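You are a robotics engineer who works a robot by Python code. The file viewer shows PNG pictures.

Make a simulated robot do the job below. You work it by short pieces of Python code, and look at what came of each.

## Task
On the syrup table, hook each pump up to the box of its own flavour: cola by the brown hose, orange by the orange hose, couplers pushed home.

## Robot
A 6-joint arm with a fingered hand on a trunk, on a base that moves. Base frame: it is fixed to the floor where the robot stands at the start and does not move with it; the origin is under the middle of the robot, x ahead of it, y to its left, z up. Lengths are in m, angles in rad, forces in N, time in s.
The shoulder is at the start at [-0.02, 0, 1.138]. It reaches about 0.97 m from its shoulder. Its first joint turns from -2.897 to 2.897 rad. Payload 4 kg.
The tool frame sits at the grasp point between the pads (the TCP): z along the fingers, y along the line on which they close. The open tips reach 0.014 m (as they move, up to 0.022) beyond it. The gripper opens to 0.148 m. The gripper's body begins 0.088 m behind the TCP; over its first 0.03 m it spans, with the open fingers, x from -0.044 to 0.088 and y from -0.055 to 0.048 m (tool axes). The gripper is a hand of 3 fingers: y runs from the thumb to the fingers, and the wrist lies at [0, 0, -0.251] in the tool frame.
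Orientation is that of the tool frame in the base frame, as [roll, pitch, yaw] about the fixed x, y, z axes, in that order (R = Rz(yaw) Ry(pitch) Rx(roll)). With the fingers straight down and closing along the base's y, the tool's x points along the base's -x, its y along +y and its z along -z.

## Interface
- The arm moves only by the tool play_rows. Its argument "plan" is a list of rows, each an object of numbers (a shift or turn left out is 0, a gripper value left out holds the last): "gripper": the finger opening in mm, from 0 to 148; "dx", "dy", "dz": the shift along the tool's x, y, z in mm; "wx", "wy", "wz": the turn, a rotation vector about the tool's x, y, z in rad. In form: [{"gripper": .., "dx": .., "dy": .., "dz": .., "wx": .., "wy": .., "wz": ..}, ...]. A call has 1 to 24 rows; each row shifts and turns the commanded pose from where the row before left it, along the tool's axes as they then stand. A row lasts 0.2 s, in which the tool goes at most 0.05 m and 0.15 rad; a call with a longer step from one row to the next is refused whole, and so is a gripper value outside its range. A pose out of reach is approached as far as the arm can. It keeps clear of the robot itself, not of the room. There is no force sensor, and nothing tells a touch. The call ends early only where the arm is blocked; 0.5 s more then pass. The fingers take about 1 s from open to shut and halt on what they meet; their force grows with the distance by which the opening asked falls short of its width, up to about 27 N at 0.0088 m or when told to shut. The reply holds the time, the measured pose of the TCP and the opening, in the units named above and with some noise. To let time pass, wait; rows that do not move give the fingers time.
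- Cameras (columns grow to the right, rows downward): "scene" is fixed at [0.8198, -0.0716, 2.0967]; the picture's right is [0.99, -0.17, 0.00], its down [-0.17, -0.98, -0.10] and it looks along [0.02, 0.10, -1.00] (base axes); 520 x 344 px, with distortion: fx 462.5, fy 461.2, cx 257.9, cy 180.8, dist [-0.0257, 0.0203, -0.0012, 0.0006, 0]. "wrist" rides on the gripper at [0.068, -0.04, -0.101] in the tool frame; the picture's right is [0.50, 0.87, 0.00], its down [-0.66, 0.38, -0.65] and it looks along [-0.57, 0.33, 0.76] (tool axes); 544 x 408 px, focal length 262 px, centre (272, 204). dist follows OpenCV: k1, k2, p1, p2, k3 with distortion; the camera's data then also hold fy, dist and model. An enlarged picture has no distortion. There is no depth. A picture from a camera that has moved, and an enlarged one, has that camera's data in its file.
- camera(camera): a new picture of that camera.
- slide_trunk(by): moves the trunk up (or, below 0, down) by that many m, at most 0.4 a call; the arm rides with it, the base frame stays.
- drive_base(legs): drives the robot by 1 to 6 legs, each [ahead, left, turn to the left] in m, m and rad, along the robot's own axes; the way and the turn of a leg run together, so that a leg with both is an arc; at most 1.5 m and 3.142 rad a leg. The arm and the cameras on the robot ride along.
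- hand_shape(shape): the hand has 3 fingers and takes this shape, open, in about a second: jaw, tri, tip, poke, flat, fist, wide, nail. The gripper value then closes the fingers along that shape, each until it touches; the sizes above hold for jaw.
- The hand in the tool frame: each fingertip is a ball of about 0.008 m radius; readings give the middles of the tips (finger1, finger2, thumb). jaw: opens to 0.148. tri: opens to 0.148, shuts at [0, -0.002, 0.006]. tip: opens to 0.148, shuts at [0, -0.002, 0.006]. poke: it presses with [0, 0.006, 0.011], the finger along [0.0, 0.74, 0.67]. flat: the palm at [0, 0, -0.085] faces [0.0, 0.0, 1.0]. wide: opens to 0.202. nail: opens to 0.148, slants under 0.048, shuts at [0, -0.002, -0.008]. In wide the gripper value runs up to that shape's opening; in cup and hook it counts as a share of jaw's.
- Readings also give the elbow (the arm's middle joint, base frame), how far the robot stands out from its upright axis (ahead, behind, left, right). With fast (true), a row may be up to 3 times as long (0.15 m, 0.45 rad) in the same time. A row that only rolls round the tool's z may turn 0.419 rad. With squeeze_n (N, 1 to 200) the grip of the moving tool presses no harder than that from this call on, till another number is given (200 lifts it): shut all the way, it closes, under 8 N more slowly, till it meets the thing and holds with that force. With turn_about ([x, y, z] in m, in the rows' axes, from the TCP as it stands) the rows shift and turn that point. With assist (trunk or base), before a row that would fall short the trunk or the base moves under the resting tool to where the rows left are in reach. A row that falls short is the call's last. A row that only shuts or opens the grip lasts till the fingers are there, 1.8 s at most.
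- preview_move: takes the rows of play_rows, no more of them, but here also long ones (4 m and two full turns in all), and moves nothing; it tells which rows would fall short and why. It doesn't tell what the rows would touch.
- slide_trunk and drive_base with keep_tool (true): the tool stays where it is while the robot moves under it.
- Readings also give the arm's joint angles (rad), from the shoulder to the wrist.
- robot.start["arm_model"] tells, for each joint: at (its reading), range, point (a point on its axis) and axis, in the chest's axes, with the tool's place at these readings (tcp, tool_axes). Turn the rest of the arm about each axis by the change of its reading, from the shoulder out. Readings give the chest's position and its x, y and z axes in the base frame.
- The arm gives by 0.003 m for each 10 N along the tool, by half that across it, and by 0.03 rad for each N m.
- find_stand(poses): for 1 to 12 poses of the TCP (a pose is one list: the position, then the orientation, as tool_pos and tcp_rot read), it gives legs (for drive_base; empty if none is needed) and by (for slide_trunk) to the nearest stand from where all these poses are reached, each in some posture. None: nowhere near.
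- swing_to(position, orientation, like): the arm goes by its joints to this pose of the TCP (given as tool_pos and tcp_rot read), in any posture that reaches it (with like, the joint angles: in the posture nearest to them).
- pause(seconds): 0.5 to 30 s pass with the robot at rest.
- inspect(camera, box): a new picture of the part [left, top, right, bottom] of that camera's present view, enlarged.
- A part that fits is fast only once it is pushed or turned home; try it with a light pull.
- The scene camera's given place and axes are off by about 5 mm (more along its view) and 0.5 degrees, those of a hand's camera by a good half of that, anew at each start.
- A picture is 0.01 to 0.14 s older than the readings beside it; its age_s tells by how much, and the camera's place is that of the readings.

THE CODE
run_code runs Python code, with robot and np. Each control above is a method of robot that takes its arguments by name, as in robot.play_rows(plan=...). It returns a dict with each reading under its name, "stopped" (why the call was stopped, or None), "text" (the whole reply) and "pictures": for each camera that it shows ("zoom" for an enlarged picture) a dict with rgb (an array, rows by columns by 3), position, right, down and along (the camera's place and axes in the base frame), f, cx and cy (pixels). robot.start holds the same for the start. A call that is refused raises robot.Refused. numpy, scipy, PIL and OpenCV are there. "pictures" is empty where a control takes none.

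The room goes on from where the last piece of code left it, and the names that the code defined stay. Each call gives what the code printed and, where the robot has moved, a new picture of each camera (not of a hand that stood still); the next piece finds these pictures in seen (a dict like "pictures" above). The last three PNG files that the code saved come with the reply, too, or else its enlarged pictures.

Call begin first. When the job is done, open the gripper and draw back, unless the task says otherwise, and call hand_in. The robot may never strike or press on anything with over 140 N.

Request:
begin()

```text
The code runs in /workdir/runs/start0.
time: 0.0
tool_pos: [0.297, -0.2896, 1.1907]
tcp_rot: [-3.141, 0.002, -3.141]
gripper_width: 0.148
shape: jaw
fingertips: [[0.0712, 0.0416, 0.0057], [-0.0705, 0.0406, 0.0059], [0.0, -0.0816, 0.0056]]
joint angles: [0.806, 0.047, 0.0, 1.73, 0.091, 1.283, -2.398]
elbow: [0.0625, -0.0405, 1.5048]
trunk travel left (down, up): [-0.286, 0.031]
robot x, y, heading: [0.0011, -0.0013, 0.002]
stands out: [0.379, 0.269, 0.35, 0.38]
chest position: [-0.0503, -0.0003, 1.1409]
chest axes: [[0.9929, 0.0, -0.1187], [0.0, 1.0, 0.0], [0.1187, 0.0, 0.9929]]
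at 0 s; pictures: scene, wrist
```

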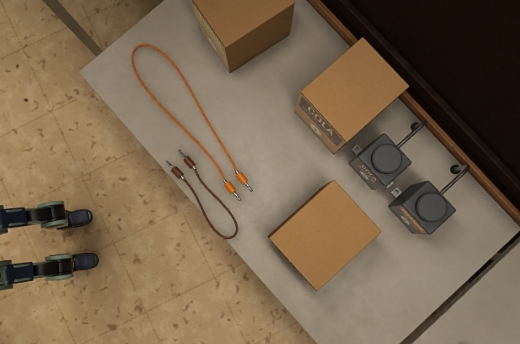

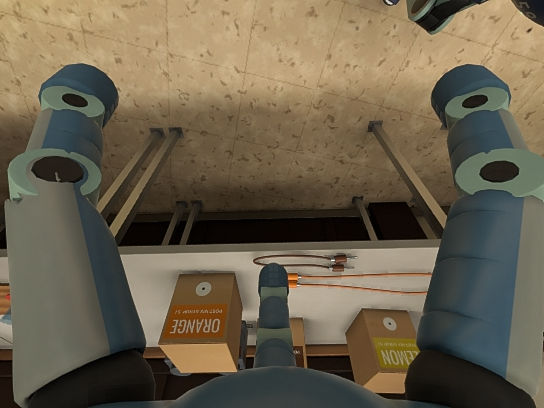

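```python
import numpy as np, cv2
from PIL import Image
print(robot.start.keys())
print(robot.start['arm_model'])
for k,v in robot.start['pictures'].items():
    print(k,{a:b for a,b in v.items() if a!='rgb'})
def save(p,name):
    Image.fromarray(np.asarray(p['rgb']).astype(np.uint8)).save(name)
r=robot.inspect(camera='scene',box=[330,110,480,250]); save(r['pictures']['zoom'],'a.png')
print(r['text']); print({a:b for a,b in r['pictures']['zoom'].items() if a!='rgb'}, r['pictures']['zoom']['rgb'].shape)
r=robot.inspect(camera='scene',box=[150,130,280,250]); save(r['pictures']['zoom'],'b.png')
r=robot.inspect(camera='scene',box=[260,40,420,200]); save(r['pictures']['zoom'],'c.png')
```

```text
dict_keys(['stopped', 'text', 'time', 'tool_pos', 'tcp_rot', 'gripper_width', 'shape', 'fingertips', 'joint angles', 'elbow', 'trunk travel left (down, up)', 'robot x, y, heading', 'stands out', 'chest position', 'chest axes', 'pictures', 'arm_model'])
{'at': [0.80547, 0.0466, 0.0, 1.73014, 0.09006, 1.28247, -2.39878], 'range': [[-2.86234, 2.86234], [-1.46608, 2.05949], [0.0, 0.0], [0.03491, 2.56563], [-2.86234, 2.86234], [-2.00713, 2.00713], [-3.00197, 3.00197]], 'point': [[0.03, 0.0, -0.1675], [0.03, 0.0, 0.0], [0.0336, -0.0038, 0.1122], [0.0684, -0.04, 0.3722], [0.1488, -0.1237, 0.3868], [0.3082, -0.2896, 0.3388], [0.3165, -0.2896, 0.2693]], 'axis': [[0.0, 0.0, -1.0], [0.7212, 0.6928, 0.0], [0.0, 0.0, 0.0], [0.7212, 0.6928, 0.0], [0.6781, -0.7059, -0.2045], [0.731, 0.6767, 0.0881], [0.1198, -0.0002, -0.9928]], 'slides': [False, False, False, False, False, False, False], 'tcp': [0.3382, -0.2896, 0.0899], 'tool_axes': [[-0.9928, -0.0004, -0.1198], [-0.0004, 1.0, -0.0002], [0.1198, -0.0002, -0.9928]]}
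scene {'position': array([ 0.8198, -0.0716,  2.0967]), 'right': array([ 0.9856, -0.1688,  0.    ]), 'down': array([-0.168 , -0.981 , -0.0975]), 'along': array([ 0.0165,  0.0961, -0.9952]), 'f': 462.5, 'cx': 257.9, 'cy': 180.8, 'fy': 461.2, 'dist': array([-0.0257,  0.0203, -0.0012,  0.0006,  0.    ]), 'model': 'radial', 'age_s': 0.12}
wrist {'position': array([ 0.2277, -0.3288,  1.2915]), 'right': array([-5.013e-01,  8.653e-01, -4.000e-04]), 'down': array([0.6546, 0.3795, 0.6539]), 'along': array([ 0.5659,  0.3275, -0.7566]), 'f': 262.1, 'cx': 272.0, 'cy': 204.0, 'age_s': 0.123}
2.46 times; it has an f, cx and cy of its own
{'position': array([ 0.8198, -0.0716,  2.0967]), 'right': array([ 0.9856, -0.1688,  0.    ]), 'down': array([-0.168 , -0.981 , -0.0975]), 'along': array([ 0.0165,  0.0961, -0.9952]), 'f': 1137.2, 'cx': -103.1, 'cy': 174.8, 'age_s': 0.12} (347, 520, 3)
at 0 s; pictures: a.png, b.png, c.png
```

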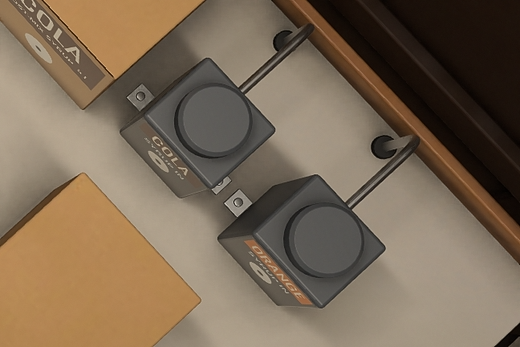

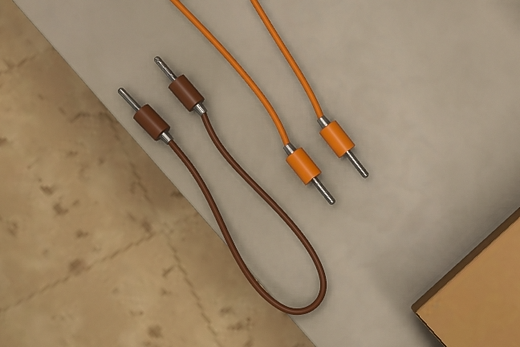

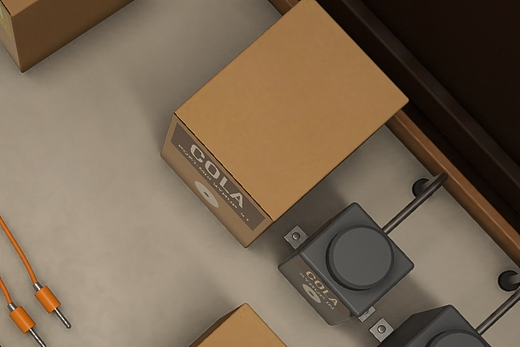

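```python
r=robot.inspect(camera='wrist',box=[240,230,400,330]); W1=r['pictures']['zoom']; save(W1,'a.png')
r=robot.inspect(camera='wrist',box=[130,250,330,400]); W2=r['pictures']['zoom']; save(W2,'b.png')
r=robot.inspect(camera='scene',box=[250,160,400,300]); S3=r['pictures']['zoom']; save(S3,'c.png')
def ray(p,u,v):
    fx=p['f']; fy=p.get('fy',fx)
    if 'dist' in p and p['dist'] is not None:
        K=np.array([[fx,0,p['cx']],[0,fy,p['cy']],[0,0,1.]])
        x,y=cv2.undistortPoints(np.array([[[u,v]]],float),K,np.array(p['dist'],float))[0,0]
    else:
        x=(u-p['cx'])/fx; y=(v-p['cy'])/fy
    d=np.array(p['along'])+x*np.array(p['right'])+y*np.array(p['down'])
    return np.array(p['position'],float),d/np.linalg.norm(d)
def onz(p,u,v,z):
    o,d=ray(p,u,v); return o+d*(z-o[2])/d[2]
def tri(*obs):
    A=np.zeros((3,3));b=np.zeros(3);rs=[]
    for p,u,v in obs:
        o,d=ray(p,u,v);M=np.eye(3)-np.outer(d,d);A+=M;b+=M@o;rs.append((o,M))
    x=np.linalg.solve(A,b)
    return x,[round(float(np.linalg.norm(M@(x-o))),4) for o,M in rs]
def proj(p,X):
    d=np.array(X)-np.array(p['position']);z=d@np.array(p['along'])
    x=d@np.array(p['right'])/z;y=d@np.array(p['down'])/z
    fx=p['f']; fy=p.get('fy',fx)
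    if 'dist' in p and p['dist'] is not None:
        k1,k2,p1,p2,k3=p['dist'];r2=x*x+y*y;s=1+k1*r2+k2*r2*r2+k3*r2**3
        x,y=x*s+2*p1*x*y+p2*(r2+2*x*x),y*s+p1*(r2+2*y*y)+2*p2*x*y
    return np.array([p['cx']+fx*x,p['cy']+fy*y])
np.set_printoptions(precision=4,suppress=True)
S0=robot.start['pictures']['scene'];W0=robot.start['pictures']['wrist']
print(tri((S0,177,171),(W0,340,259)),tri((S0,190,161),(W0,338,268)))
```

```text
(array([0.629 , 0.1119, 0.8583]), [0.001, 0.001]) (array([0.6665, 0.1346, 0.8556]), [0.0026, 0.0026])
at 0 s; pictures: a.png, b.png, c.png
```

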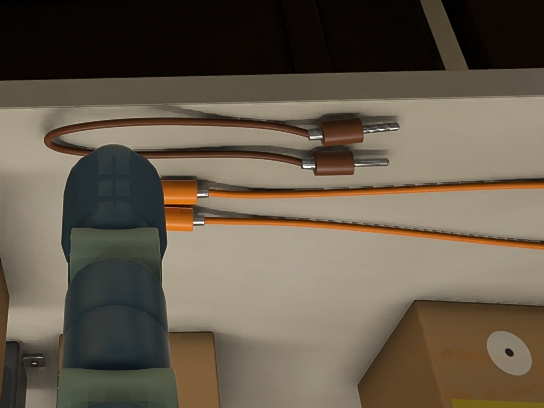

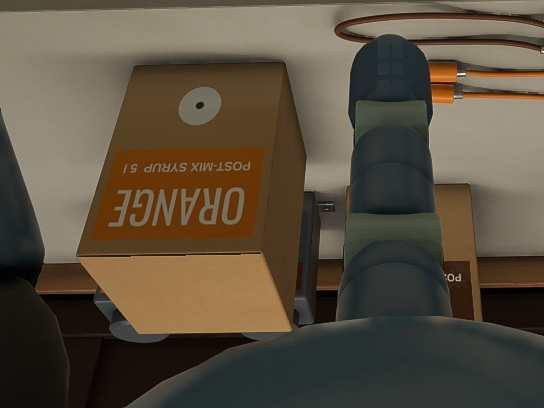

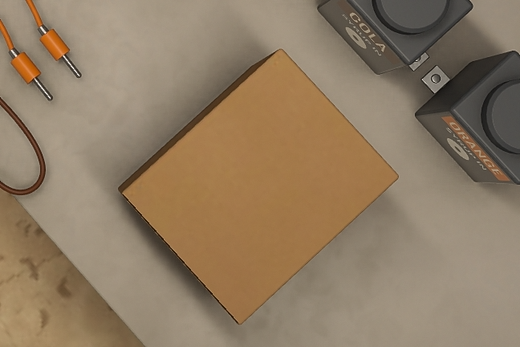

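```python
zt=0.845
pts={'corner':(80,70),'edge':(316,343),'side':(163,0),'back1':(308,0),'back2':(519,228),'rt1':(519,233),'rt2':(402,343),
'b1':(177,171),'b2':(190,161),'o1':(229,187),'o2':(242,177),'bloop':(230,238),'oloop':(140,45),'colaL':(294,113),'colaR':(334,154),'lemonR':(229,72)}
P={k:onz(S0,*v,zt) for k,v in pts.items()}
for k in P: print(k,P[k])
e=P['edge']-P['corner'];print(np.degrees(np.arctan2(e[1],e[0])))
e=P['back2']-P['back1'];print(np.degrees(np.arctan2(e[1],e[0])))
e=P['side']-P['corner'];print(np.degrees(np.arctan2(e[1],e[0])))
print(tri((S3,118,189),(W2,262,252)),tri((S3,240,324),(W2,77,256)),tri((S3,280,49),(W2,291,331)),tri((S3,399,177),(W2,140,334)))
for uv in [(135,66),(286,62)]: print(onz(W2,*uv,zt))
im=cv2.resize(np.asarray(S0['rgb']),None,fx=2.5,fy=2.5,interpolation=cv2.INTER_CUBIC);Image.fromarray(im).save('a.png')
```

```text
corner [0.4026 0.4408 0.845 ]
edge [ 0.9187 -0.4019  0.845 ]
side [0.6621 0.6042 0.845 ]
back1 [1.0676 0.5343 0.845 ]
back2 [ 1.5154 -0.1975  0.845 ]
rt1 [ 1.5124 -0.2107  0.845 ]
rt2 [ 1.1427 -0.4409  0.845 ]
b1 [0.6276 0.113  0.845 ]
b2 [0.6669 0.1343 0.845 ]
o1 [0.7603 0.0458 0.845 ]
o2 [0.7997 0.0668 0.845 ]
bloop [ 0.7404 -0.0909  0.845 ]
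oloop [0.5789 0.4838 0.845 ]
colaL [0.9705 0.2183 0.845 ]
colaR [1.0582 0.0869 0.845 ]
lemonR [0.8127 0.3639 0.845 ]
-58.51372806832159
-58.537790529009676
32.18461494894525
(array([ 0.8371, -0.0989,  1.0412]), [0.0002, 0.0002]) (array([ 0.9253, -0.2358,  1.0417]), [0.0024, 0.0024]) (array([1.0073, 0.0055, 1.0412]), [0.0026, 0.0026]) (array([ 1.0933, -0.1287,  1.0421]), [0.0035, 0.0035])
[ 0.9331 -0.2333  0.845 ]
[ 0.8447 -0.0956  0.845 ]
at 0 s; pictures: a.png
```

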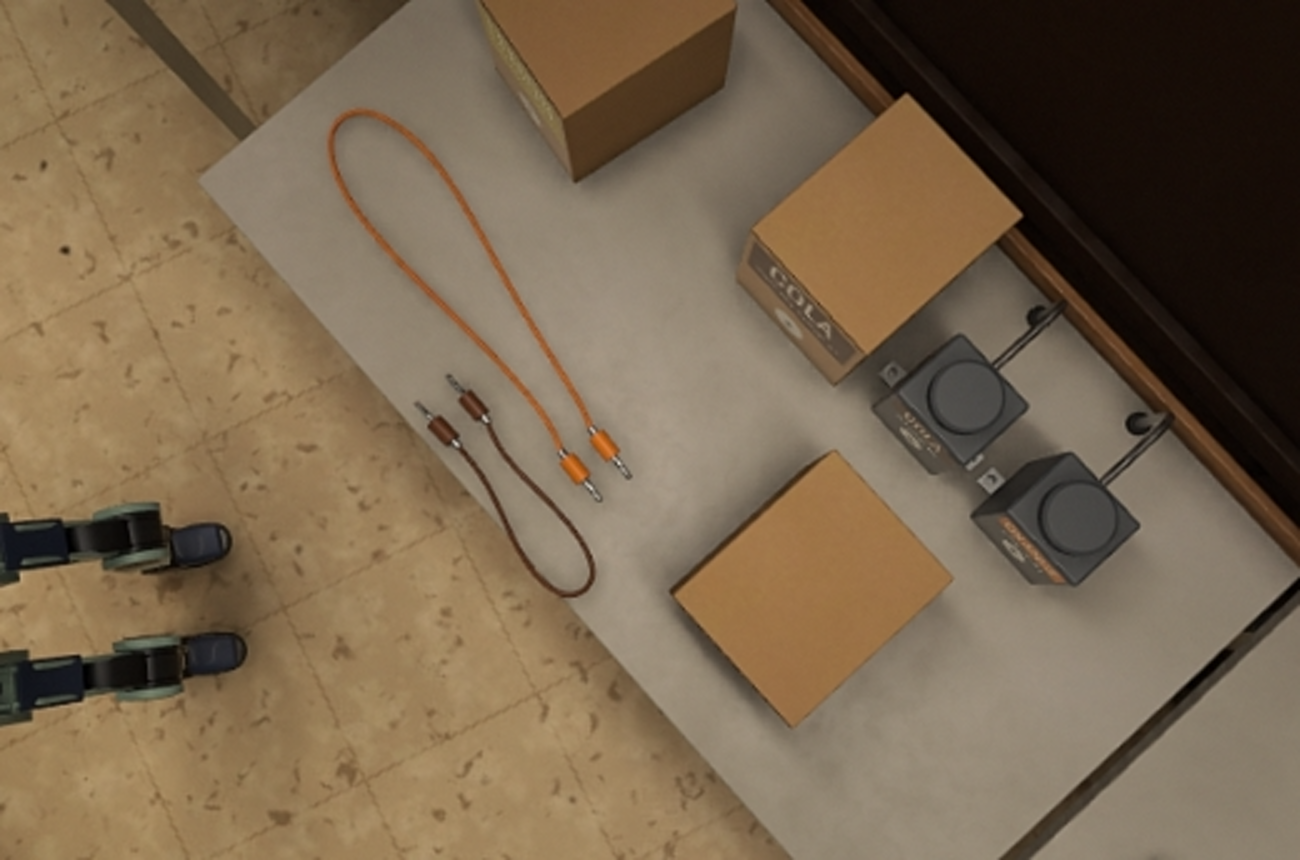

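```python
from scipy.spatial.transform import Rotation as Ro
TH=np.radians(31.5)
RT=Ro.from_euler('z',TH).as_matrix()   # table->base
def T2B(p): return RT@np.array(p,float)
def B2T(p): return RT.T@np.array(p,float)
for k in P: print(k,B2T(P[k]))
last=robot.start
for g in [100,60,40,30,20,10,0]:
    r=robot.play_rows(plan=[{'gripper':g}])
    print(g,r['gripper_width'],r['fingertips'])
    if g==20:
        print(r['text'],r['pictures'].keys())
        save(robot.camera(camera='wrist')['pictures']['wrist'],'a.png')
for sh in ['tip','tri','nail']:
    r=robot.hand_shape(shape=sh)
    for g in [40,20,0]:
        r=robot.play_rows(plan=[{'gripper':g}])
        print(sh,g,r['gripper_width'],r['fingertips'])
        if g==20 and sh!='tri': save(robot.camera(camera='wrist')['pictures']['wrist'],sh+'.png')
r=robot.hand_shape(shape='jaw')
```

```text
corner [0.5736 0.1655 0.845 ]
edge [ 0.5733 -0.8227  0.845 ]
side [0.8803 0.1692 0.845 ]
back1 [ 1.1894 -0.1023  0.845 ]
back2 [ 1.1889 -0.9602  0.845 ]
rt1 [ 1.1794 -0.9699  0.845 ]
rt2 [ 0.7439 -0.973   0.845 ]
b1 [ 0.5942 -0.2315  0.845 ]
b2 [ 0.6388 -0.2339  0.845 ]
o1 [ 0.6722 -0.3582  0.845 ]
o2 [ 0.7167 -0.3608  0.845 ]
bloop [ 0.5838 -0.4643  0.845 ]
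oloop [0.7464 0.1101 0.845 ]
colaL [ 0.9416 -0.321   0.845 ]
colaR [ 0.9477 -0.4788  0.845 ]
lemonR [ 0.8831 -0.1144  0.845 ]
100 0.0978 [[0.0502, 0.0285, 0.0059], [-0.0502, 0.0288, 0.0066], [0.0005, -0.0586, 0.0056]]
60 0.058 [[0.0317, 0.0181, 0.0065], [-0.0323, 0.0184, 0.0056], [-0.0002, -0.0382, 0.0069]]
40 0.0394 [[0.0233, 0.0132, 0.0057], [-0.0233, 0.0129, 0.0052], [-0.0001, -0.0274, 0.0061]]
30 0.0291 [[0.0169, 0.0097, 0.0049], [-0.0173, 0.0098, 0.0043], [-0.0006, -0.0212, 0.0045]]
20 0.0195 [[0.0109, 0.0062, 0.0043], [-0.0114, 0.0061, 0.0045], [-0.0003, -0.0148, 0.0054]]
time: 6.0
tool_pos: [0.297, -0.2896, 1.1907]
tcp_rot: [-3.141, 0.002, -3.141]
gripper_width: 0.0195
shape: jaw
fingertips: [[0.0109, 0.0062, 0.0043], [-0.0114, 0.0061, 0.0045], [-0.0003, -0.0148, 0.0054]]
joint angles: [0.806, 0.047, 0.0, 1.73, 0.091, 1.283, -2.398]
elbow: [0.0625, -0.0405, 1.5048]
joints allow a turn about the tool's z of: [5.411, -0.524]
trunk travel left (down, up): [-0.286, 0.031]
robot x, y, heading: [0.0011, -0.0013, 0.002]
stands out: [0.351, 0.269, 0.35, 0.351]
chest position: [-0.0503, -0.0003, 1.1409]
chest axes: [[0.9929, 0.0, -0.1187], [0.0, 1.0, 0.0], [0.1187, 0.0, 0.9929]] dict_keys([])
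10 0.0076 [[0.0097, 0.0047, 0.0059], [-0.0099, 0.0054, 0.0061], [0.0007, -0.0116, 0.0068]]
0 0.0001 [[0.0042, 0.0026, 0.0051], [-0.0057, 0.0028, 0.0042], [0.0, -0.0056, 0.005]]
tip 40 0.0393 [[0.022, 0.0125, 0.0056], [-0.0219, 0.0128, 0.0044], [-0.0004, -0.0267, 0.0059]]
tip 20 0.019 [[0.0102, 0.006, 0.0024], [-0.0103, 0.0062, 0.0033], [-0.0001, -0.0142, 0.0037]]
tip 0 0.0002 [[0.0048, 0.0032, 0.0057], [-0.0054, 0.0034, 0.005], [-0.0005, -0.0056, 0.0044]]
tri 40 0.0384 [[0.0241, 0.0136, 0.0059], [-0.0236, 0.0128, 0.0064], [0.0001, -0.0279, 0.0063]]
tri 20 0.0195 [[0.0149, 0.0094, 0.0065], [-0.0152, 0.0092, 0.0056], [-0.0009, -0.0181, 0.0061]]
tri 0 0.0 [[0.0051, 0.003, 0.0058], [-0.0047, 0.0032, 0.0059], [-0.0001, -0.0064, 0.0047]]
nail 40 0.0369 [[0.0198, 0.0119, -0.0101], [-0.0202, 0.0122, -0.0091], [0.0004, -0.025, -0.0086]]
nail 20 0.02 [[0.0146, 0.0094, -0.009], [-0.0149, 0.0085, -0.0088], [-0.0007, -0.0184, -0.0087]]
nail 0 0.0 [[0.006, 0.0039, -0.0086], [-0.0064, 0.0023, -0.0083], [-0.0002, -0.006, -0.0091]]
at 27 s; pictures: scene, wrist, a.png, tip.png, nail.png
```

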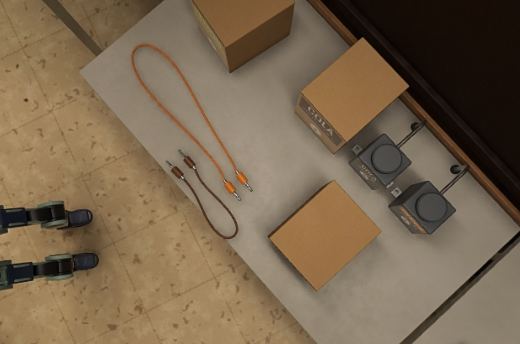

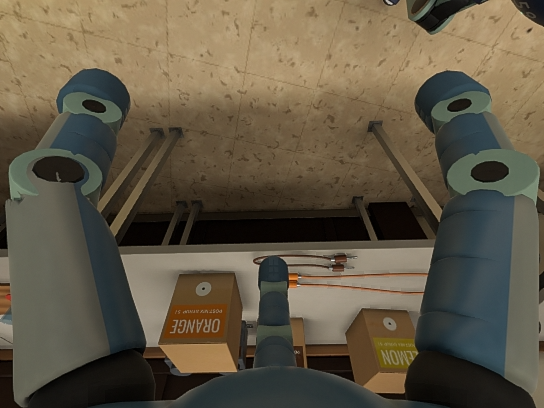

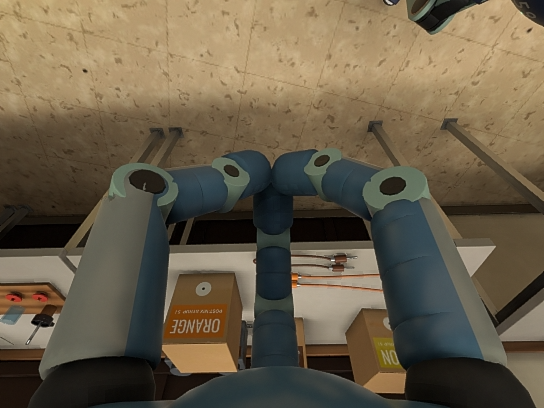

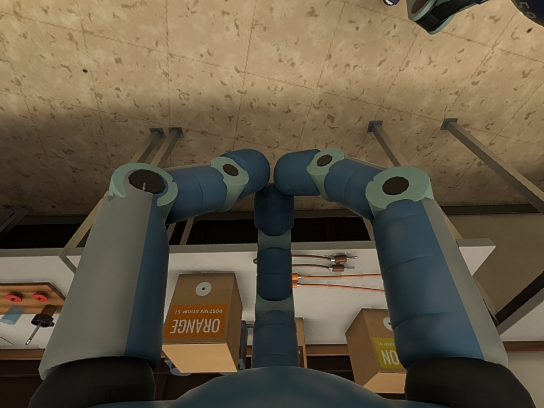

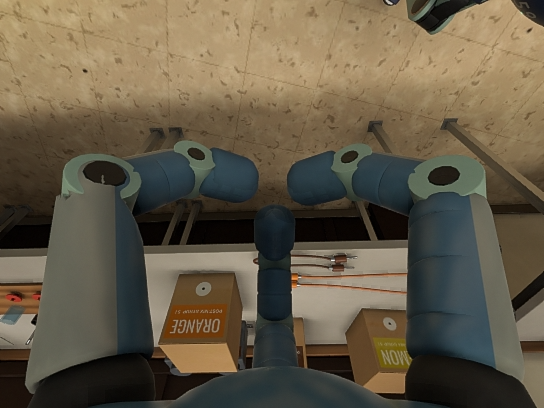

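```python
r=robot.drive_base(legs=[[0,0,TH-0.002],[0.22,-0.42,0]])
print(r['text'])
```

```text
time: 33.2
tool_pos: [0.8084, -0.3403, 1.1924]
tcp_rot: [-3.14, 0.001, -2.594]
gripper_width: 0.1473
shape: jaw
fingertips: [[0.0708, 0.0413, 0.0054], [-0.0712, 0.0411, 0.006], [0.0001, -0.0817, 0.0059]]
joint angles: [0.805, 0.047, 0.0, 1.73, 0.091, 1.283, -2.398]
elbow: [0.4761, -0.2492, 1.5016]
trunk travel left (down, up): [-0.286, 0.031]
robot x, y, heading: [0.4029, -0.2481, 0.544]
stands out: [0.38, 0.269, 0.35, 0.381]
chest position: [0.3616, -0.2719, 1.1414]
chest axes: [[0.8485, 0.5156, -0.1188], [-0.5193, 0.8546, 0.0003], [0.1017, 0.0614, 0.9929]]
at 33 s; pictures: scene, wrist
```

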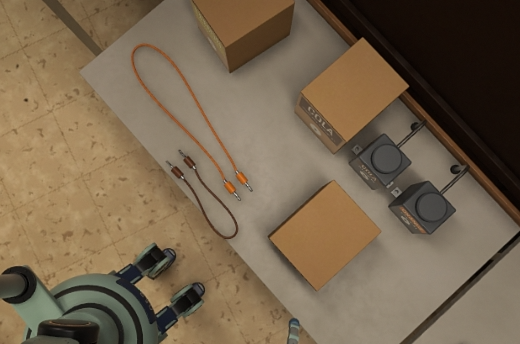

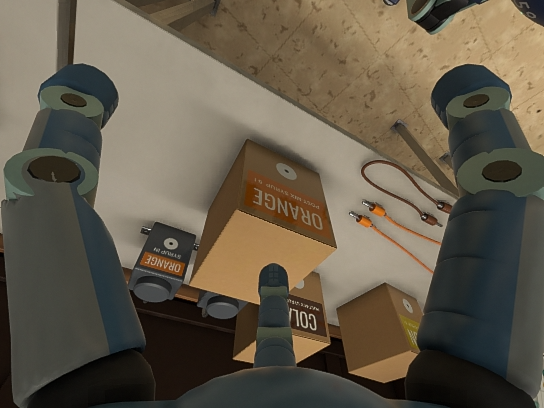

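```python
ST={'r':r}
def upd(r):
    if 'tool_pos' in r: ST['r']=r
    if r.get('stopped'): print('STOPPED:',r['stopped'])
    return r
def cur():
    r=ST['r']; return B2T(r['tool_pos']), RT.T@Ro.from_euler('xyz',r['tcp_rot']).as_matrix()
def show():
    p,R=cur(); r=ST['r']
    print('t',r['time'],'p',p,'x',R[:,0],'y',R[:,1],'z',R[:,2],'w',r['gripper_width'],'\n q',r['joint angles'],'tips',r['fingertips'])
AM=robot.start['arm_model']
def fk(q):
    T=np.eye(4);pts=[]
    for i in range(7):
        a=np.array(AM['axis'][i]);p=np.array(AM['point'][i])
        pts.append((T@np.r_[p,1])[:3])
        if np.linalg.norm(a)<0.5: continue
        Rr=Ro.from_rotvec(a/np.linalg.norm(a)*(q[i]-AM['at'][i])).as_matrix()
        M=np.eye(4);M[:3,:3]=Rr;M[:3,3]=p-Rr@p;T=T@M
    E=np.eye(4);E[:3,:3]=np.array(AM['tool_axes']).T;E[:3,3]=AM['tcp']
    return T@E,np.array(pts)
def chest(r=None):
    r=r or ST['r'];C=np.eye(4);C[:3,:3]=RT.T@np.array(r['chest axes']).T;C[:3,3]=B2T(r['chest position']);return C
E,pts_=fk(r['joint angles']);print(chest()@E,cur())
from scipy.optimize import least_squares
def ik(p,R,q0=None,C=None):
    C=chest() if C is None else C
    q0=np.array(ST['r']['joint angles'] if q0 is None else q0,float);idx=[0,1,3,4,5,6]
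    lo=np.array([AM['range'][i][0] for i in idx]);hi=np.array([AM['range'][i][1] for i in idx])
    def f(x):
        q=np.zeros(7);q[idx]=x;E=C@fk(q)[0]
        return np.r_[E[:3,3]-p,0.3*Ro.from_matrix(E[:3,:3]@R.T).as_rotvec()]
    s=least_squares(f,np.clip(q0[idx],lo+1e-3,hi-1e-3),bounds=(lo,hi))
    q=np.zeros(7);q[idx]=s.x;return q,float(np.linalg.norm(s.fun))
def TP(p):
    # picture with camera data in table frame
    d=dict(p)
    for k in ['position','right','down','along']: d[k]=B2T(p[k])
    return d
def zoom(cam,box,name=None):
    p=TP(robot.inspect(camera=cam,box=[int(b) for b in box])['pictures']['zoom'])
    if name: save(p,name)
    return p
def pic(cam='wrist',name=None):
    r=upd(robot.camera(camera=cam));p=TP(r['pictures'][cam])
    if name: save(p,name)
    return p
Wa=zoom('wrist',[115,205,215,305],'a.png')
Wb=zoom('wrist',[230,130,350,220],'b.png')
Sa=zoom('scene',[335,130,440,200],'c.png')
```

```text
[[-0.9999  0.0039  0.0011  0.5119]
 [ 0.004   1.      0.0014 -0.7114]
 [-0.0011  0.0014 -1.      1.1903]
 [ 0.      0.      0.      1.    ]] (array([ 0.5115, -0.7125,  1.1924]), array([[-1.    ,  0.0022,  0.001 ],
       [ 0.0022,  1.    , -0.0016],
       [-0.001 , -0.0016, -1.    ]]))
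at 33 s; pictures: a.png, b.png, c.png
```

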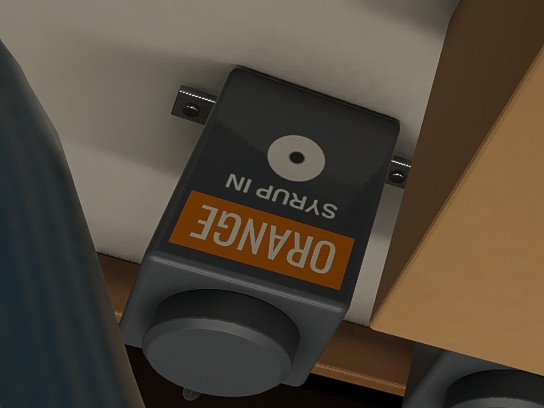

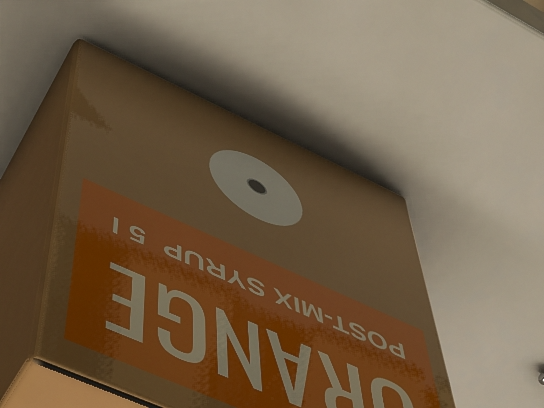

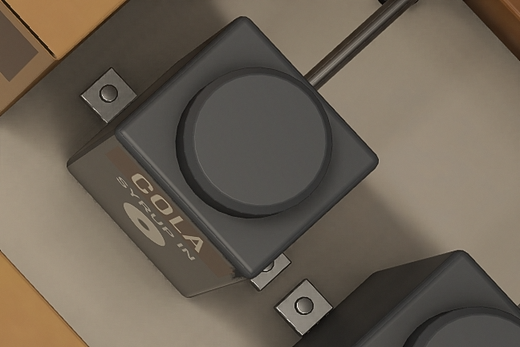

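```python
Sb=zoom('scene',[375,170,480,240],'a.png')
Sc=zoom('scene',[275,90,380,160],'b.png')
Sd=zoom('scene',[155,140,260,210],'c.png')
W2T=TP(W2);S3T=TP(S3);W1T=TP(W1)
print('orange box port',tri((W2T,200,105),(Wb,257,186)))
print('ob corner',tri((W2T,135,66),(Wb,80,39)),tri((W2T,286,62),(Wb,405,195)),tri((W2T,77,256),(Wb,33,358)))
for uv in [(118,189),(240,324),(280,49),(399,177)]: print(onz(S3T,*uv,1.042))
for uv in [(66,166),(188,297)]: print('cola pump base',onz(Sa,*uv,0.845))
for uv in [(236,65),(400,120)]: print('or pump base',onz(Wa,*uv,0.845))
```

```text
orange box port (array([ 0.6551, -0.6002,  0.9048]), [0.0005, 0.0005])
ob corner (array([ 0.6576, -0.6792,  0.8562]), [0.0002, 0.0002]) (array([ 0.6549, -0.5204,  0.855 ]), [0.0007, 0.0007]) (array([ 0.6588, -0.6786,  1.0445]), [0.0003, 0.0003])
[ 0.662  -0.5219  1.042 ]
[ 0.665  -0.6868  1.042 ]
[ 0.8612 -0.5241  1.042 ]
[ 0.8641 -0.6844  1.042 ]
cola pump base [ 0.9594 -0.5243  0.845 ]
cola pump base [ 0.961  -0.6225  0.845 ]
or pump base [ 0.9644 -0.7718  0.845 ]
or pump base [ 0.9623 -0.6726  0.845 ]
at 33 s; pictures: a.png, b.png, c.png
```

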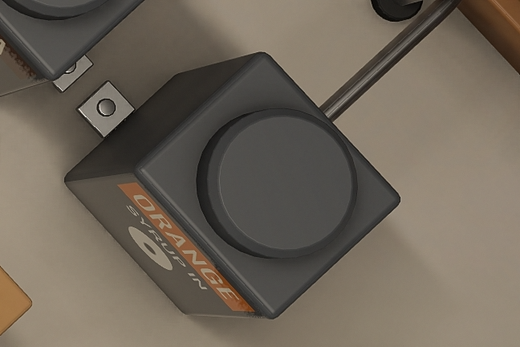

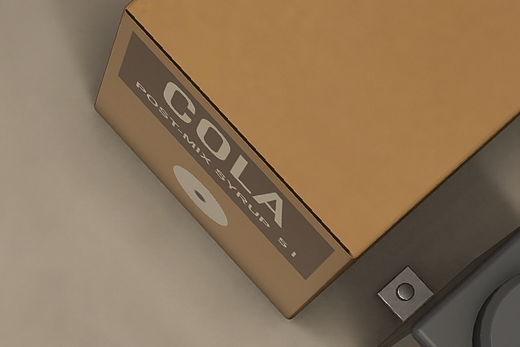

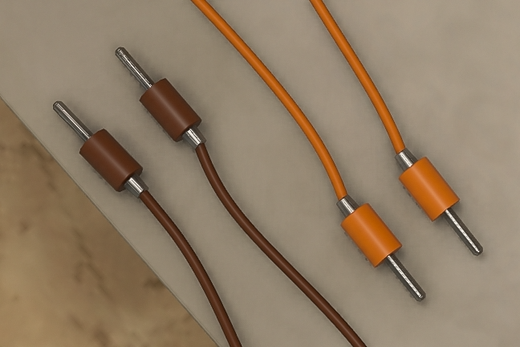

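```python
print('or pump port',tri((Sb,150,248),(Wa,296,157)))
print('or pump top corners',tri((Sb,137,167),(Wa,349,303)),tri((Sb,274,318),(Wa,147,251)))
def penR(head,phi,roll=0,spin=0):
    """head: heading of plug axis (deg, table frame); phi: elevation of hand; roll about plug axis (+ = hand leans right); spin about tool z (0 = thumb on top)"""
    h,f=np.radians(head),np.radians(phi);a=np.array([np.cos(h),np.sin(h),0]);k=np.array([0,0,1.])
    z=a*np.cos(f)-k*np.sin(f);y=-(k*np.cos(f)+a*np.sin(f));x=np.cross(y,z)
    R=np.c_[x,y,z]@Ro.from_euler('z',np.radians(spin)).as_matrix()
    return Ro.from_rotvec(a*np.radians(roll)).as_matrix()@R
def path(p0,R0,p1,R1,ds=0.04,da=0.12):
    rv=Ro.from_matrix(R0.T@R1).as_rotvec()
    n=max(1,int(np.ceil(max(np.linalg.norm(p1-p0)/ds,np.linalg.norm(rv)/da))))
    return [(p0+(p1-p0)*i/n,R0@Ro.from_rotvec(rv*i/n).as_matrix()) for i in range(1,n+1)]
def rows_of(p0,R0,ps):
    rows=[]
    for p,R in ps:
        d=R0.T@(p-p0)*1000;w=Ro.from_matrix(R0.T@R).as_rotvec()
        rows.append(dict(dx=float(d[0]),dy=float(d[1]),dz=float(d[2]),wx=float(w[0]),wy=float(w[1]),wz=float(w[2])));p0,R0=p,R
    return rows
def sim(wps,q=None,start=None,verbose=True):
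    p0,R0=start or cur();q=np.array(ST['r']['joint angles']) if q is None else q
    for p1,R1 in wps:
        worst=0;jump=0;m5=9
        for p,R in path(p0,R0,np.array(p1,float),R1):
            q2,e=ik(p,R,q);jump=max(jump,np.abs(q2-q).max());q=q2;worst=max(worst,e);m5=min(m5,abs(q[5]))
        if verbose: print(np.round(p1,3),'q',np.round(q,2),'err %.4f jump %.2f min|q5| %.2f'%(worst,jump,m5))
        p0,R0=np.array(p1,float),R1
    return q
def goto(p,R=None,ds=0.04,da=0.12,fix=False,**kw):
    p0,R0=cur();R=R0 if R is None else R;p=np.array(p,float)
    rows=rows_of(p0,R0,path(p0,R0,p,R,ds,da))
    for i in range(0,len(rows),24):
        r=upd(robot.play_rows(plan=rows[i:i+24],**kw))
        if r['stopped']: print(r['text']);return False
    p1,R1=cur();e=np.linalg.norm(p1-p);ea=np.linalg.norm(Ro.from_matrix(R1.T@R).as_rotvec())
    if e>0.004 or ea>0.03: print('residual',p1-p,ea)
    if fix and (e>0.0005 or ea>0.004): return goto(p,R,ds,da,False,**kw)
    return True
def grip(g,n=0,**kw):
    return upd(robot.play_rows(plan=[{'gripper':float(g)}]+[{'dx':0}]*n,**kw))
Rd=cur()[1]
for sp in [180,0]:
    print('spin',sp)
    sim([([0.66,-0.45,1.19],penR(-90,90,0,180)@Ro.from_euler('z',0).as_matrix()),([0.72,-0.42,1.12],penR(-90,60,0,180)),([0.72,-0.42,1.12],penR(-90,60,0,sp+1)),([0.76,-0.48,0.91],penR(-90,25,0,sp)),([0.76,-0.77,0.91],penR(-90,25,0,sp))])
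```

```text
or pump port (array([ 0.9561, -0.7259,  0.9019]), [0.0036, 0.0036])
or pump top corners (array([ 0.9592, -0.6763,  0.9775]), [0.0047, 0.0047]) (array([ 0.9595, -0.7752,  0.9797]), [0.0034, 0.0034])
spin 180
[ 0.66 -0.45  1.19] q [0.06 0.11 0.   1.61 0.01 1.31 1.5 ] err 0.0000 jump 0.15 min|q5| 1.28
[ 0.72 -0.42  1.12] q [-0.25  0.38  0.    1.52 -0.56  1.32  2.01] err 0.0000 jump 0.12 min|q5| 1.27
[ 0.72 -0.42  1.12] q [-0.25  0.38  0.    1.52 -0.56  1.32  2.03] err 0.0000 jump 0.02 min|q5| 1.32
[ 0.76 -0.48  0.91] q [-0.29  0.99  0.    1.39 -1.11  1.41  2.53] err 0.0000 jump 0.13 min|q5| 1.28
[ 0.76 -0.77  0.91] q [ 0.21  0.97  0.    1.45 -1.46  1.08  2.46] err 0.0000 jump 0.06 min|q5| 1.08
spin 0
[ 0.66 -0.45  1.19] q [0.06 0.11 0.   1.61 0.01 1.31 1.5 ] err 0.0000 jump 0.15 min|q5| 1.28
[ 0.72 -0.42  1.12] q [-0.25  0.38  0.    1.52 -0.56  1.32  2.01] err 0.0000 jump 0.12 min|q5| 1.27
[ 0.72 -0.42  1.12] q [-0.25  0.38  0.    1.52 -0.56  1.32 -1.11] err 0.0000 jump 0.12 min|q5| 1.32
[ 0.76 -0.48  0.91] q [-0.29  0.99  0.    1.4  -1.11  1.41 -0.61] err 0.0000 jump 0.13 min|q5| 1.28
[ 0.76 -0.77  0.91] q [ 0.21  0.97  0.    1.45 -1.46  1.08 -0.68] err 0.0000 jump 0.06 min|q5| 1.08
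at 33 s; pictures: none, as the robot has not moved
```

```python
goto([0.66,-0.42,1.19],penR(-90,90,0,180))
goto([0.70,-0.32,1.05],penR(-90,80,0,180))
show()
H1=pic('wrist')
```

```text
residual [ 0.0011  0.0047 -0.0002] 0.005441085371851994
t 40.9 p [ 0.7011 -0.3153  1.0498] x [1.     0.0022 0.004 ] y [ 0.0015 -0.9853  0.1708] z [ 0.0043 -0.1707 -0.9853] w 0.1473 
 q [-0.302, 0.386, 0.0, 1.634, -0.23, 1.068, 1.984] tips [[0.0708, 0.0413, 0.0054], [-0.0712, 0.0411, 0.006], [0.0001, -0.0817, 0.0059]]
at 41 s; pictures: scene, wrist
```

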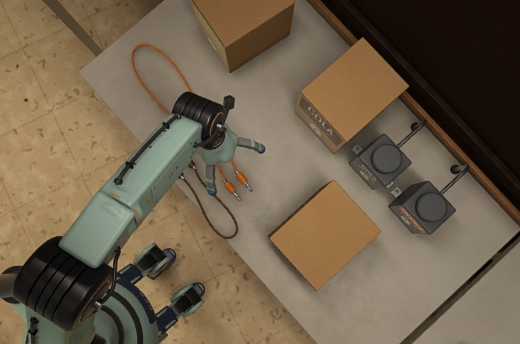

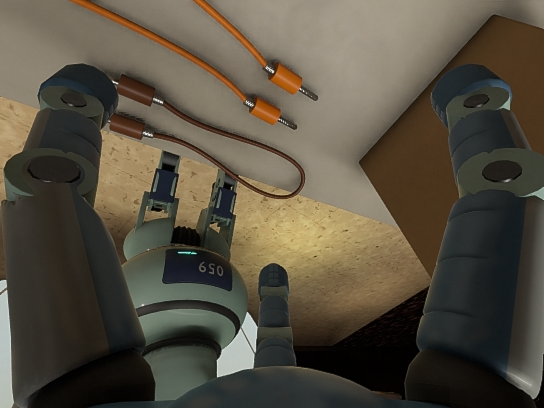

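```python
Za=zoom('wrist',[230,45,330,140],'a.png')
Zb=zoom('scene',[160,80,290,210],'b.png')
r=upd(robot.hand_shape(shape='flat'));show()
Zc=zoom('scene',[160,80,290,210],'c.png')
```

```text
t 41.8 p [ 0.7017 -0.3165  1.0505] x [1.     0.0042 0.004 ] y [ 0.0035 -0.9855  0.1698] z [ 0.0047 -0.1697 -0.9855] w 0.0 
 q [-0.302, 0.384, 0.0, 1.635, -0.229, 1.066, 1.981] tips [[0.019, 0.0159, 0.0157], [-0.0174, 0.0092, 0.0154], [-0.0001, 0.0292, -0.0071]]
at 42 s; pictures: scene, wrist, a.png, b.png, c.png
```

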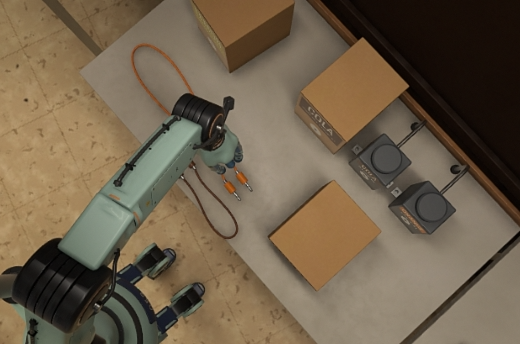

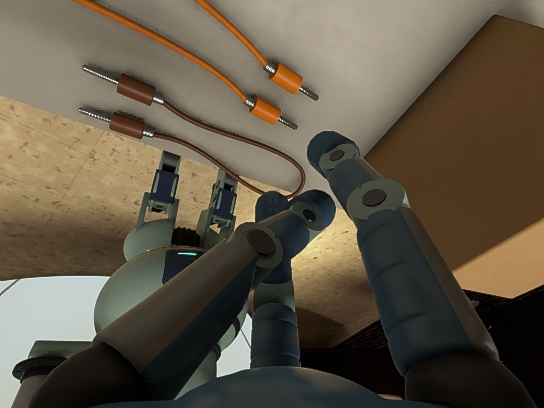

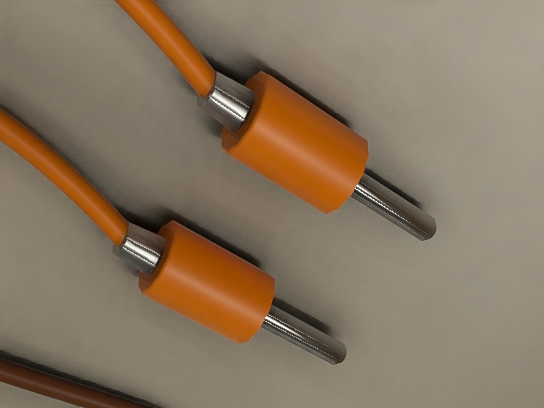

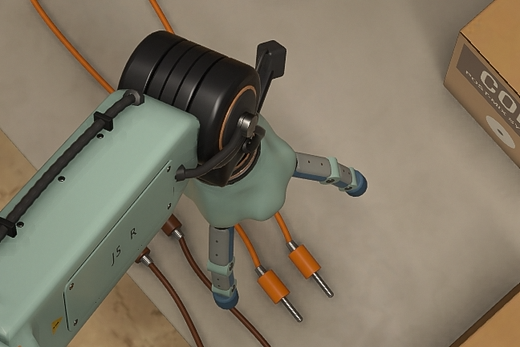

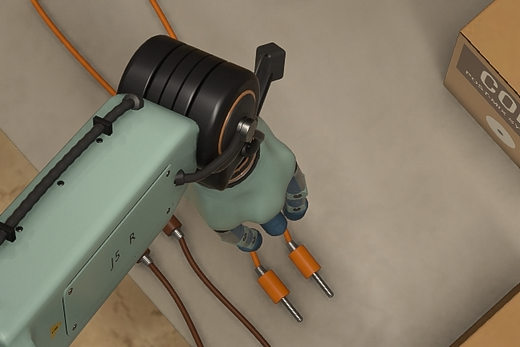

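```python
r=upd(robot.pause(seconds=1));show()
r=upd(robot.hand_shape(shape='fist'));r=upd(robot.pause(seconds=1));show();pic('wrist','a.png')
r=upd(robot.hand_shape(shape='poke'));r=upd(robot.pause(seconds=1));show();pic('wrist','b.png')
r=upd(robot.hand_shape(shape='jaw'));grip(64,5);show()
H2=pic('wrist')
print('o2 tip',tri((Za,434,232),(Sd,481,253)),'o1 tip',tri((Za,344,357),(Sd,423,299)))
print('o2 ctr',tri((Za,297,142),(Sd,429,189)),'o1 ctr',tri((Za,207,283),(Sd,371,235)))
print('o2 fer',tri((Za,207,93),(Sd,402,153)),'o1 fer',tri((Za,121,241),(Sd,344,199)))
```

```text
t 42.8 p [ 0.7017 -0.3165  1.0505] x [1.     0.0042 0.004 ] y [ 0.0035 -0.9855  0.1698] z [ 0.0047 -0.1697 -0.9855] w 0.142 
 q [-0.302, 0.384, 0.0, 1.635, -0.229, 1.066, 1.981] tips [[0.0129, 0.0119, 0.0148], [-0.0163, 0.008, 0.0148], [-0.0004, 0.0337, -0.0109]]
t 44.7 p [ 0.7018 -0.3164  1.0505] x [1.     0.0042 0.004 ] y [ 0.0035 -0.9855  0.1698] z [ 0.0047 -0.1697 -0.9855] w 0.0001 
 q [-0.302, 0.384, 0.0, 1.635, -0.229, 1.066, 1.981] tips [[-0.0156, -0.01, -0.0188], [0.015, -0.0208, -0.04], [-0.0002, 0.0352, -0.0398]]
t 47.3 p [ 0.7018 -0.3164  1.0505] x [1.     0.0042 0.004 ] y [ 0.0035 -0.9855  0.1698] z [ 0.0047 -0.1697 -0.9855] w 0.0001 
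 q [-0.302, 0.384, 0.0, 1.635, -0.229, 1.066, 1.981] tips [[0.0163, 0.0098, -0.0326], [-0.0158, 0.009, -0.0321], [-0.0001, 0.0, 0.006]]
t 50.9 p [ 0.7017 -0.3165  1.0505] x [1.     0.0042 0.004 ] y [ 0.0035 -0.9855  0.1698] z [ 0.0047 -0.1697 -0.9855] w 0.0643 
 q [-0.302, 0.384, 0.0, 1.635, -0.229, 1.066, 1.981] tips [[0.0336, 0.0206, 0.0058], [-0.034, 0.0199, 0.0055], [0.0, -0.0397, 0.0055]]
o2 tip (array([ 0.7087, -0.4083,  0.8615]), [0.0032, 0.0032]) o1 tip (array([ 0.6687, -0.4061,  0.8641]), [0.0033, 0.0033])
o2 ctr (array([ 0.7107, -0.3632,  0.8619]), [0.0029, 0.0029]) o1 ctr (array([ 0.6704, -0.3609,  0.8641]), [0.0034, 0.0034])
o2 fer (array([ 0.7116, -0.3381,  0.865 ]), [0.0041, 0.0041]) o1 fer (array([ 0.6718, -0.3359,  0.8669]), [0.0042, 0.0042])
at 51 s; pictures: scene, wrist, a.png, b.png
```

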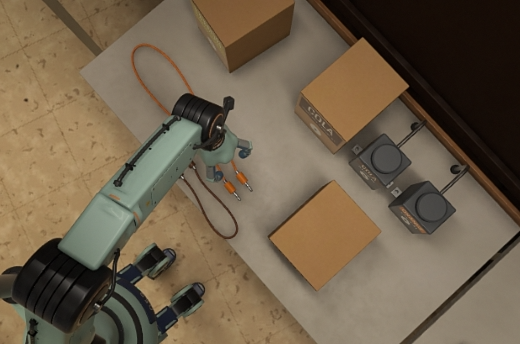

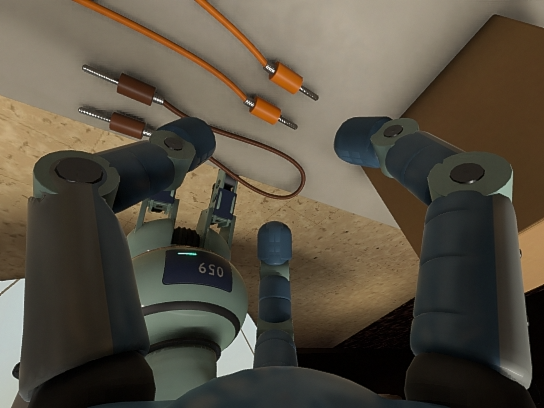

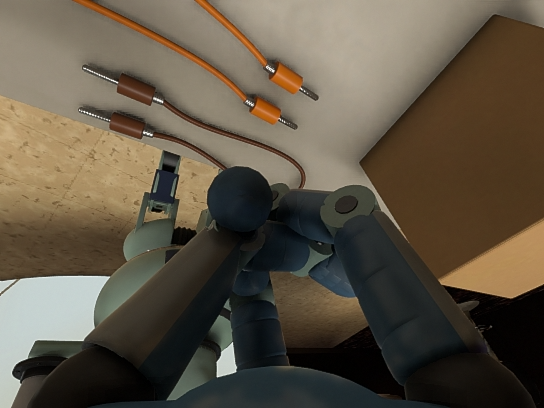

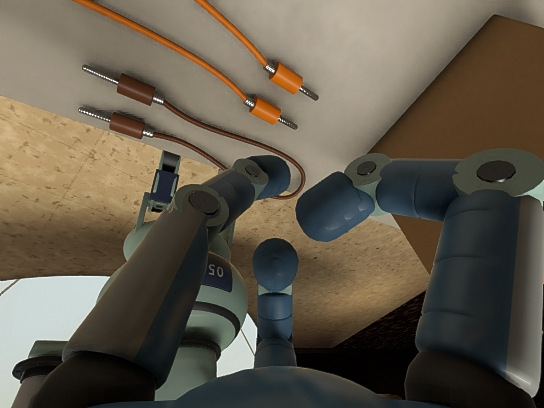

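```python
zt=0.852
Rp=penR(-90,35,0,180)
grip(56)
goto([0.758,-0.42,1.0],Rp)
H3=pic('wrist','a.png')
goto([0.758,-0.475,zt+0.064],Rp,ds=0.025,fix=True);show()
H4=pic('wrist')
Z=zoom('scene',[220,130,400,300],'b.png')
```

```text
t 55.5 p [ 0.7591 -0.475   0.9168] x [1.     0.0032 0.002 ] y [ 0.0002 -0.5755  0.8178] z [ 0.0038 -0.8178 -0.5755] w 0.056 
 q [-0.265, 0.892, 0.0, 1.461, -1.012, 1.267, 2.464] tips [[0.0311, 0.0184, 0.0047], [-0.0308, 0.0169, 0.0061], [0.0, -0.0365, 0.0059]]
at 56 s; pictures: scene, wrist, a.png, b.png
```

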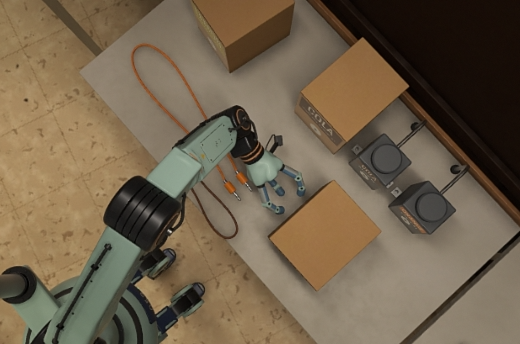

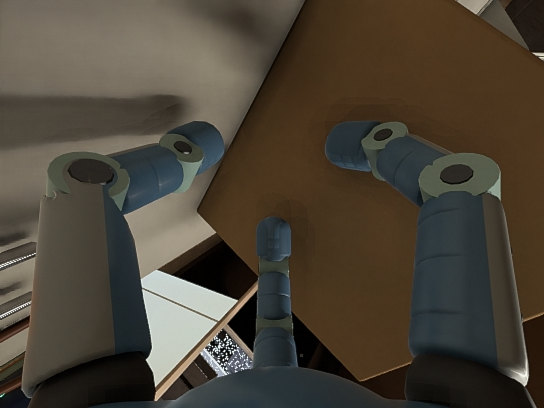

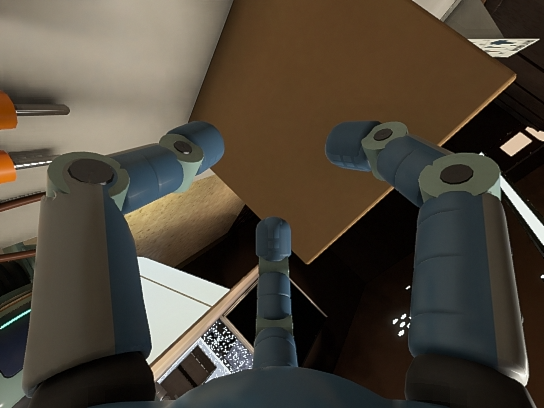

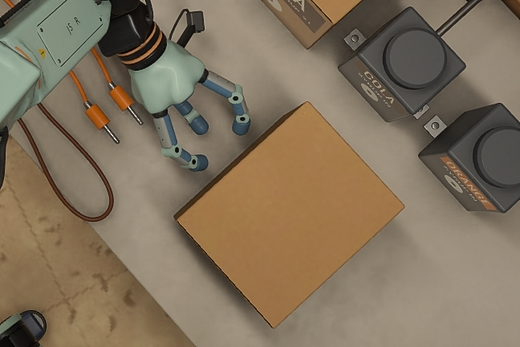

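```python
def boxpose(seed=None,box=[250,160,470,343],name=None):
    Z=zoom('scene',box,name);im=np.asarray(Z['rgb']).astype(np.uint8)
    hsv=cv2.cvtColor(cv2.GaussianBlur(im,(5,5),1),cv2.COLOR_RGB2HSV).astype(int)
    m=((hsv[...,0]>10)&(hsv[...,0]<22)&(hsv[...,1]>135)&(hsv[...,2]>118)).astype(np.uint8)
    m=cv2.morphologyEx(m,cv2.MORPH_OPEN,np.ones((7,7),np.uint8))
    n,lab,st,cen=cv2.connectedComponentsWithStats(m);i=1+np.argmax(st[1:,4])
    c=max(cv2.findContours((lab==i).astype(np.uint8),cv2.RETR_EXTERNAL,cv2.CHAIN_APPROX_NONE)[0],key=len)[:,0]
    Pw=np.array([onz(Z,u,v,1.045)[:2] for u,v in c])
    (cx,cy),(w,h),a=cv2.minAreaRect((Pw*1000).astype(np.float32))
    a=(a+45)%90-45
    return np.array([cx/1000,cy/1000,max(w,h)/1000,min(w,h)/1000,a])
B0=boxpose();print(B0)
for y in [-0.49,-0.495,-0.50,-0.505,-0.51]:
    goto([0.758,y,zt+0.064],Rp,ds=0.005);print(y,cur()[0],ST['r']['fingertips'],boxpose())
```

```text
[ 0.7634 -0.604   0.1952  0.1576  0.5614]
-0.49 [ 0.7587 -0.4911  0.917 ] [[0.0311, 0.0184, 0.0047], [-0.0308, 0.0169, 0.0061], [0.0, -0.0365, 0.0059]] [ 0.7636 -0.6038  0.1949  0.1575  0.6811]
-0.495 [ 0.7567 -0.4923  0.9155] [[0.0311, 0.0184, 0.0047], [-0.0308, 0.0169, 0.0061], [0.0, -0.0365, 0.0059]] [ 0.7635 -0.604   0.1949  0.1576  0.6249]
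residual [0.0012 0.0037 0.001 ] 0.011716291432247316
-0.5 [ 0.7592 -0.4963  0.917 ] [[0.0295, 0.0155, 0.0055], [-0.0317, 0.0163, 0.0048], [0.0, -0.0365, 0.0059]] [ 0.7636 -0.604   0.1951  0.1575  0.5811]
residual [-0.001   0.0076  0.0044] 0.007132441342555124
-0.505 [ 0.757  -0.4974  0.9204] [[0.0302, 0.012, 0.0045], [-0.0314, 0.014, 0.005], [0.0, -0.0365, 0.0059]] [ 0.7636 -0.6039  0.1951  0.1576  0.5811]
residual [ 0.0013  0.0038 -0.0011] 0.004796341225626368
-0.51 [ 0.7593 -0.5062  0.9149] [[0.0299, 0.0169, 0.0058], [-0.0288, 0.0172, 0.0052], [0.0, -0.0365, 0.0059]] [ 0.764  -0.615   0.1953  0.1577 -0.675 ]
at 60 s; pictures: scene, wrist, 075_zoom.png, 077_zoom.png, 079_zoom.png
```

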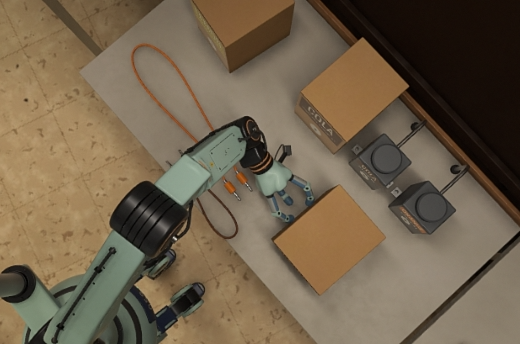

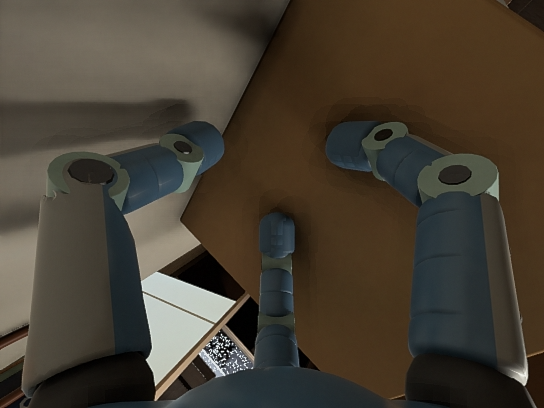

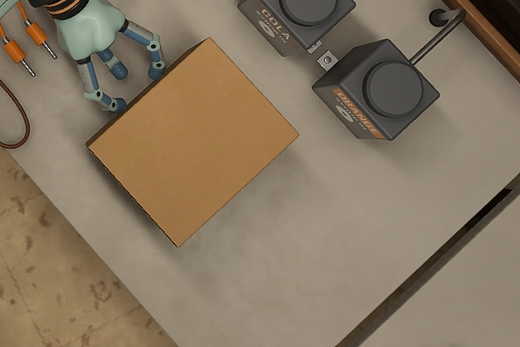

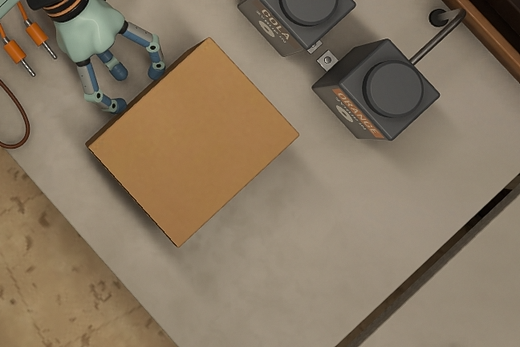

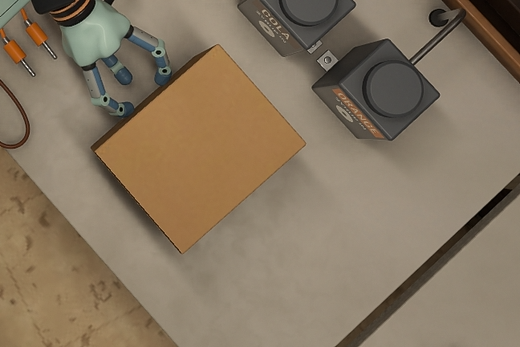

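```python
def rel(d,w=(0,0,0),ds=0.01,da=0.1,**kw):
    """relative move, d and w in table axes"""
    p0,R0=cur();R1=Ro.from_rotvec(w).as_matrix()@R0
    rows=rows_of(p0,R0,path(p0,R0,p0+np.array(d,float),R1,ds,da))
    for i in range(0,len(rows),24):
        r=upd(robot.play_rows(plan=rows[i:i+24],**kw))
        if r['stopped']: print(r['text']);return False
    return True
for i in range(4):
    ok=rel([0,-0.03,0],ds=0.006);b=boxpose();print(cur()[0],ST['r']['fingertips'],b)
    if not ok or abs(b[4])>6: break
show()
_=zoom('scene',[220,130,470,343],'a.png')
```

```text
[ 0.7591 -0.5358  0.9126] [[0.0302, 0.0171, 0.005], [-0.0336, 0.0149, 0.0066], [0.0, -0.0365, 0.0059]] [ 0.7632 -0.6452  0.1951  0.1582 -1.1939]
[ 0.7589 -0.5676  0.9126] [[0.0334, 0.0179, 0.0056], [-0.0322, 0.0183, 0.0055], [0.0, -0.0365, 0.0059]] [ 0.7632 -0.6779  0.195   0.1582 -1.4458]
[ 0.7597 -0.5965  0.9131] [[0.0294, 0.0163, 0.0054], [-0.0292, 0.0161, 0.0053], [0.0, -0.0365, 0.0059]] [ 0.7633 -0.7054  0.1952  0.1582 -0.6188]
[ 0.7592 -0.6259  0.914 ] [[0.0307, 0.0165, 0.0048], [-0.0301, 0.0173, 0.0053], [0.0, -0.0365, 0.0059]] [ 0.7635 -0.7366  0.195   0.1585 -0.3459]
t 68.5 p [ 0.7592 -0.6259  0.914 ] x [ 1.     -0.0058 -0.003 ] y [-0.0008 -0.5706  0.8212] z [-0.0065 -0.8212 -0.5706] w 0.0556 
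 q [0.003, 0.862, 0.0, 1.536, -1.18, 1.087, 2.416] tips [[0.0307, 0.0165, 0.0048], [-0.0301, 0.0173, 0.0053], [0.0, -0.0365, 0.0059]]
at 69 s; pictures: scene, wrist, a.png
```

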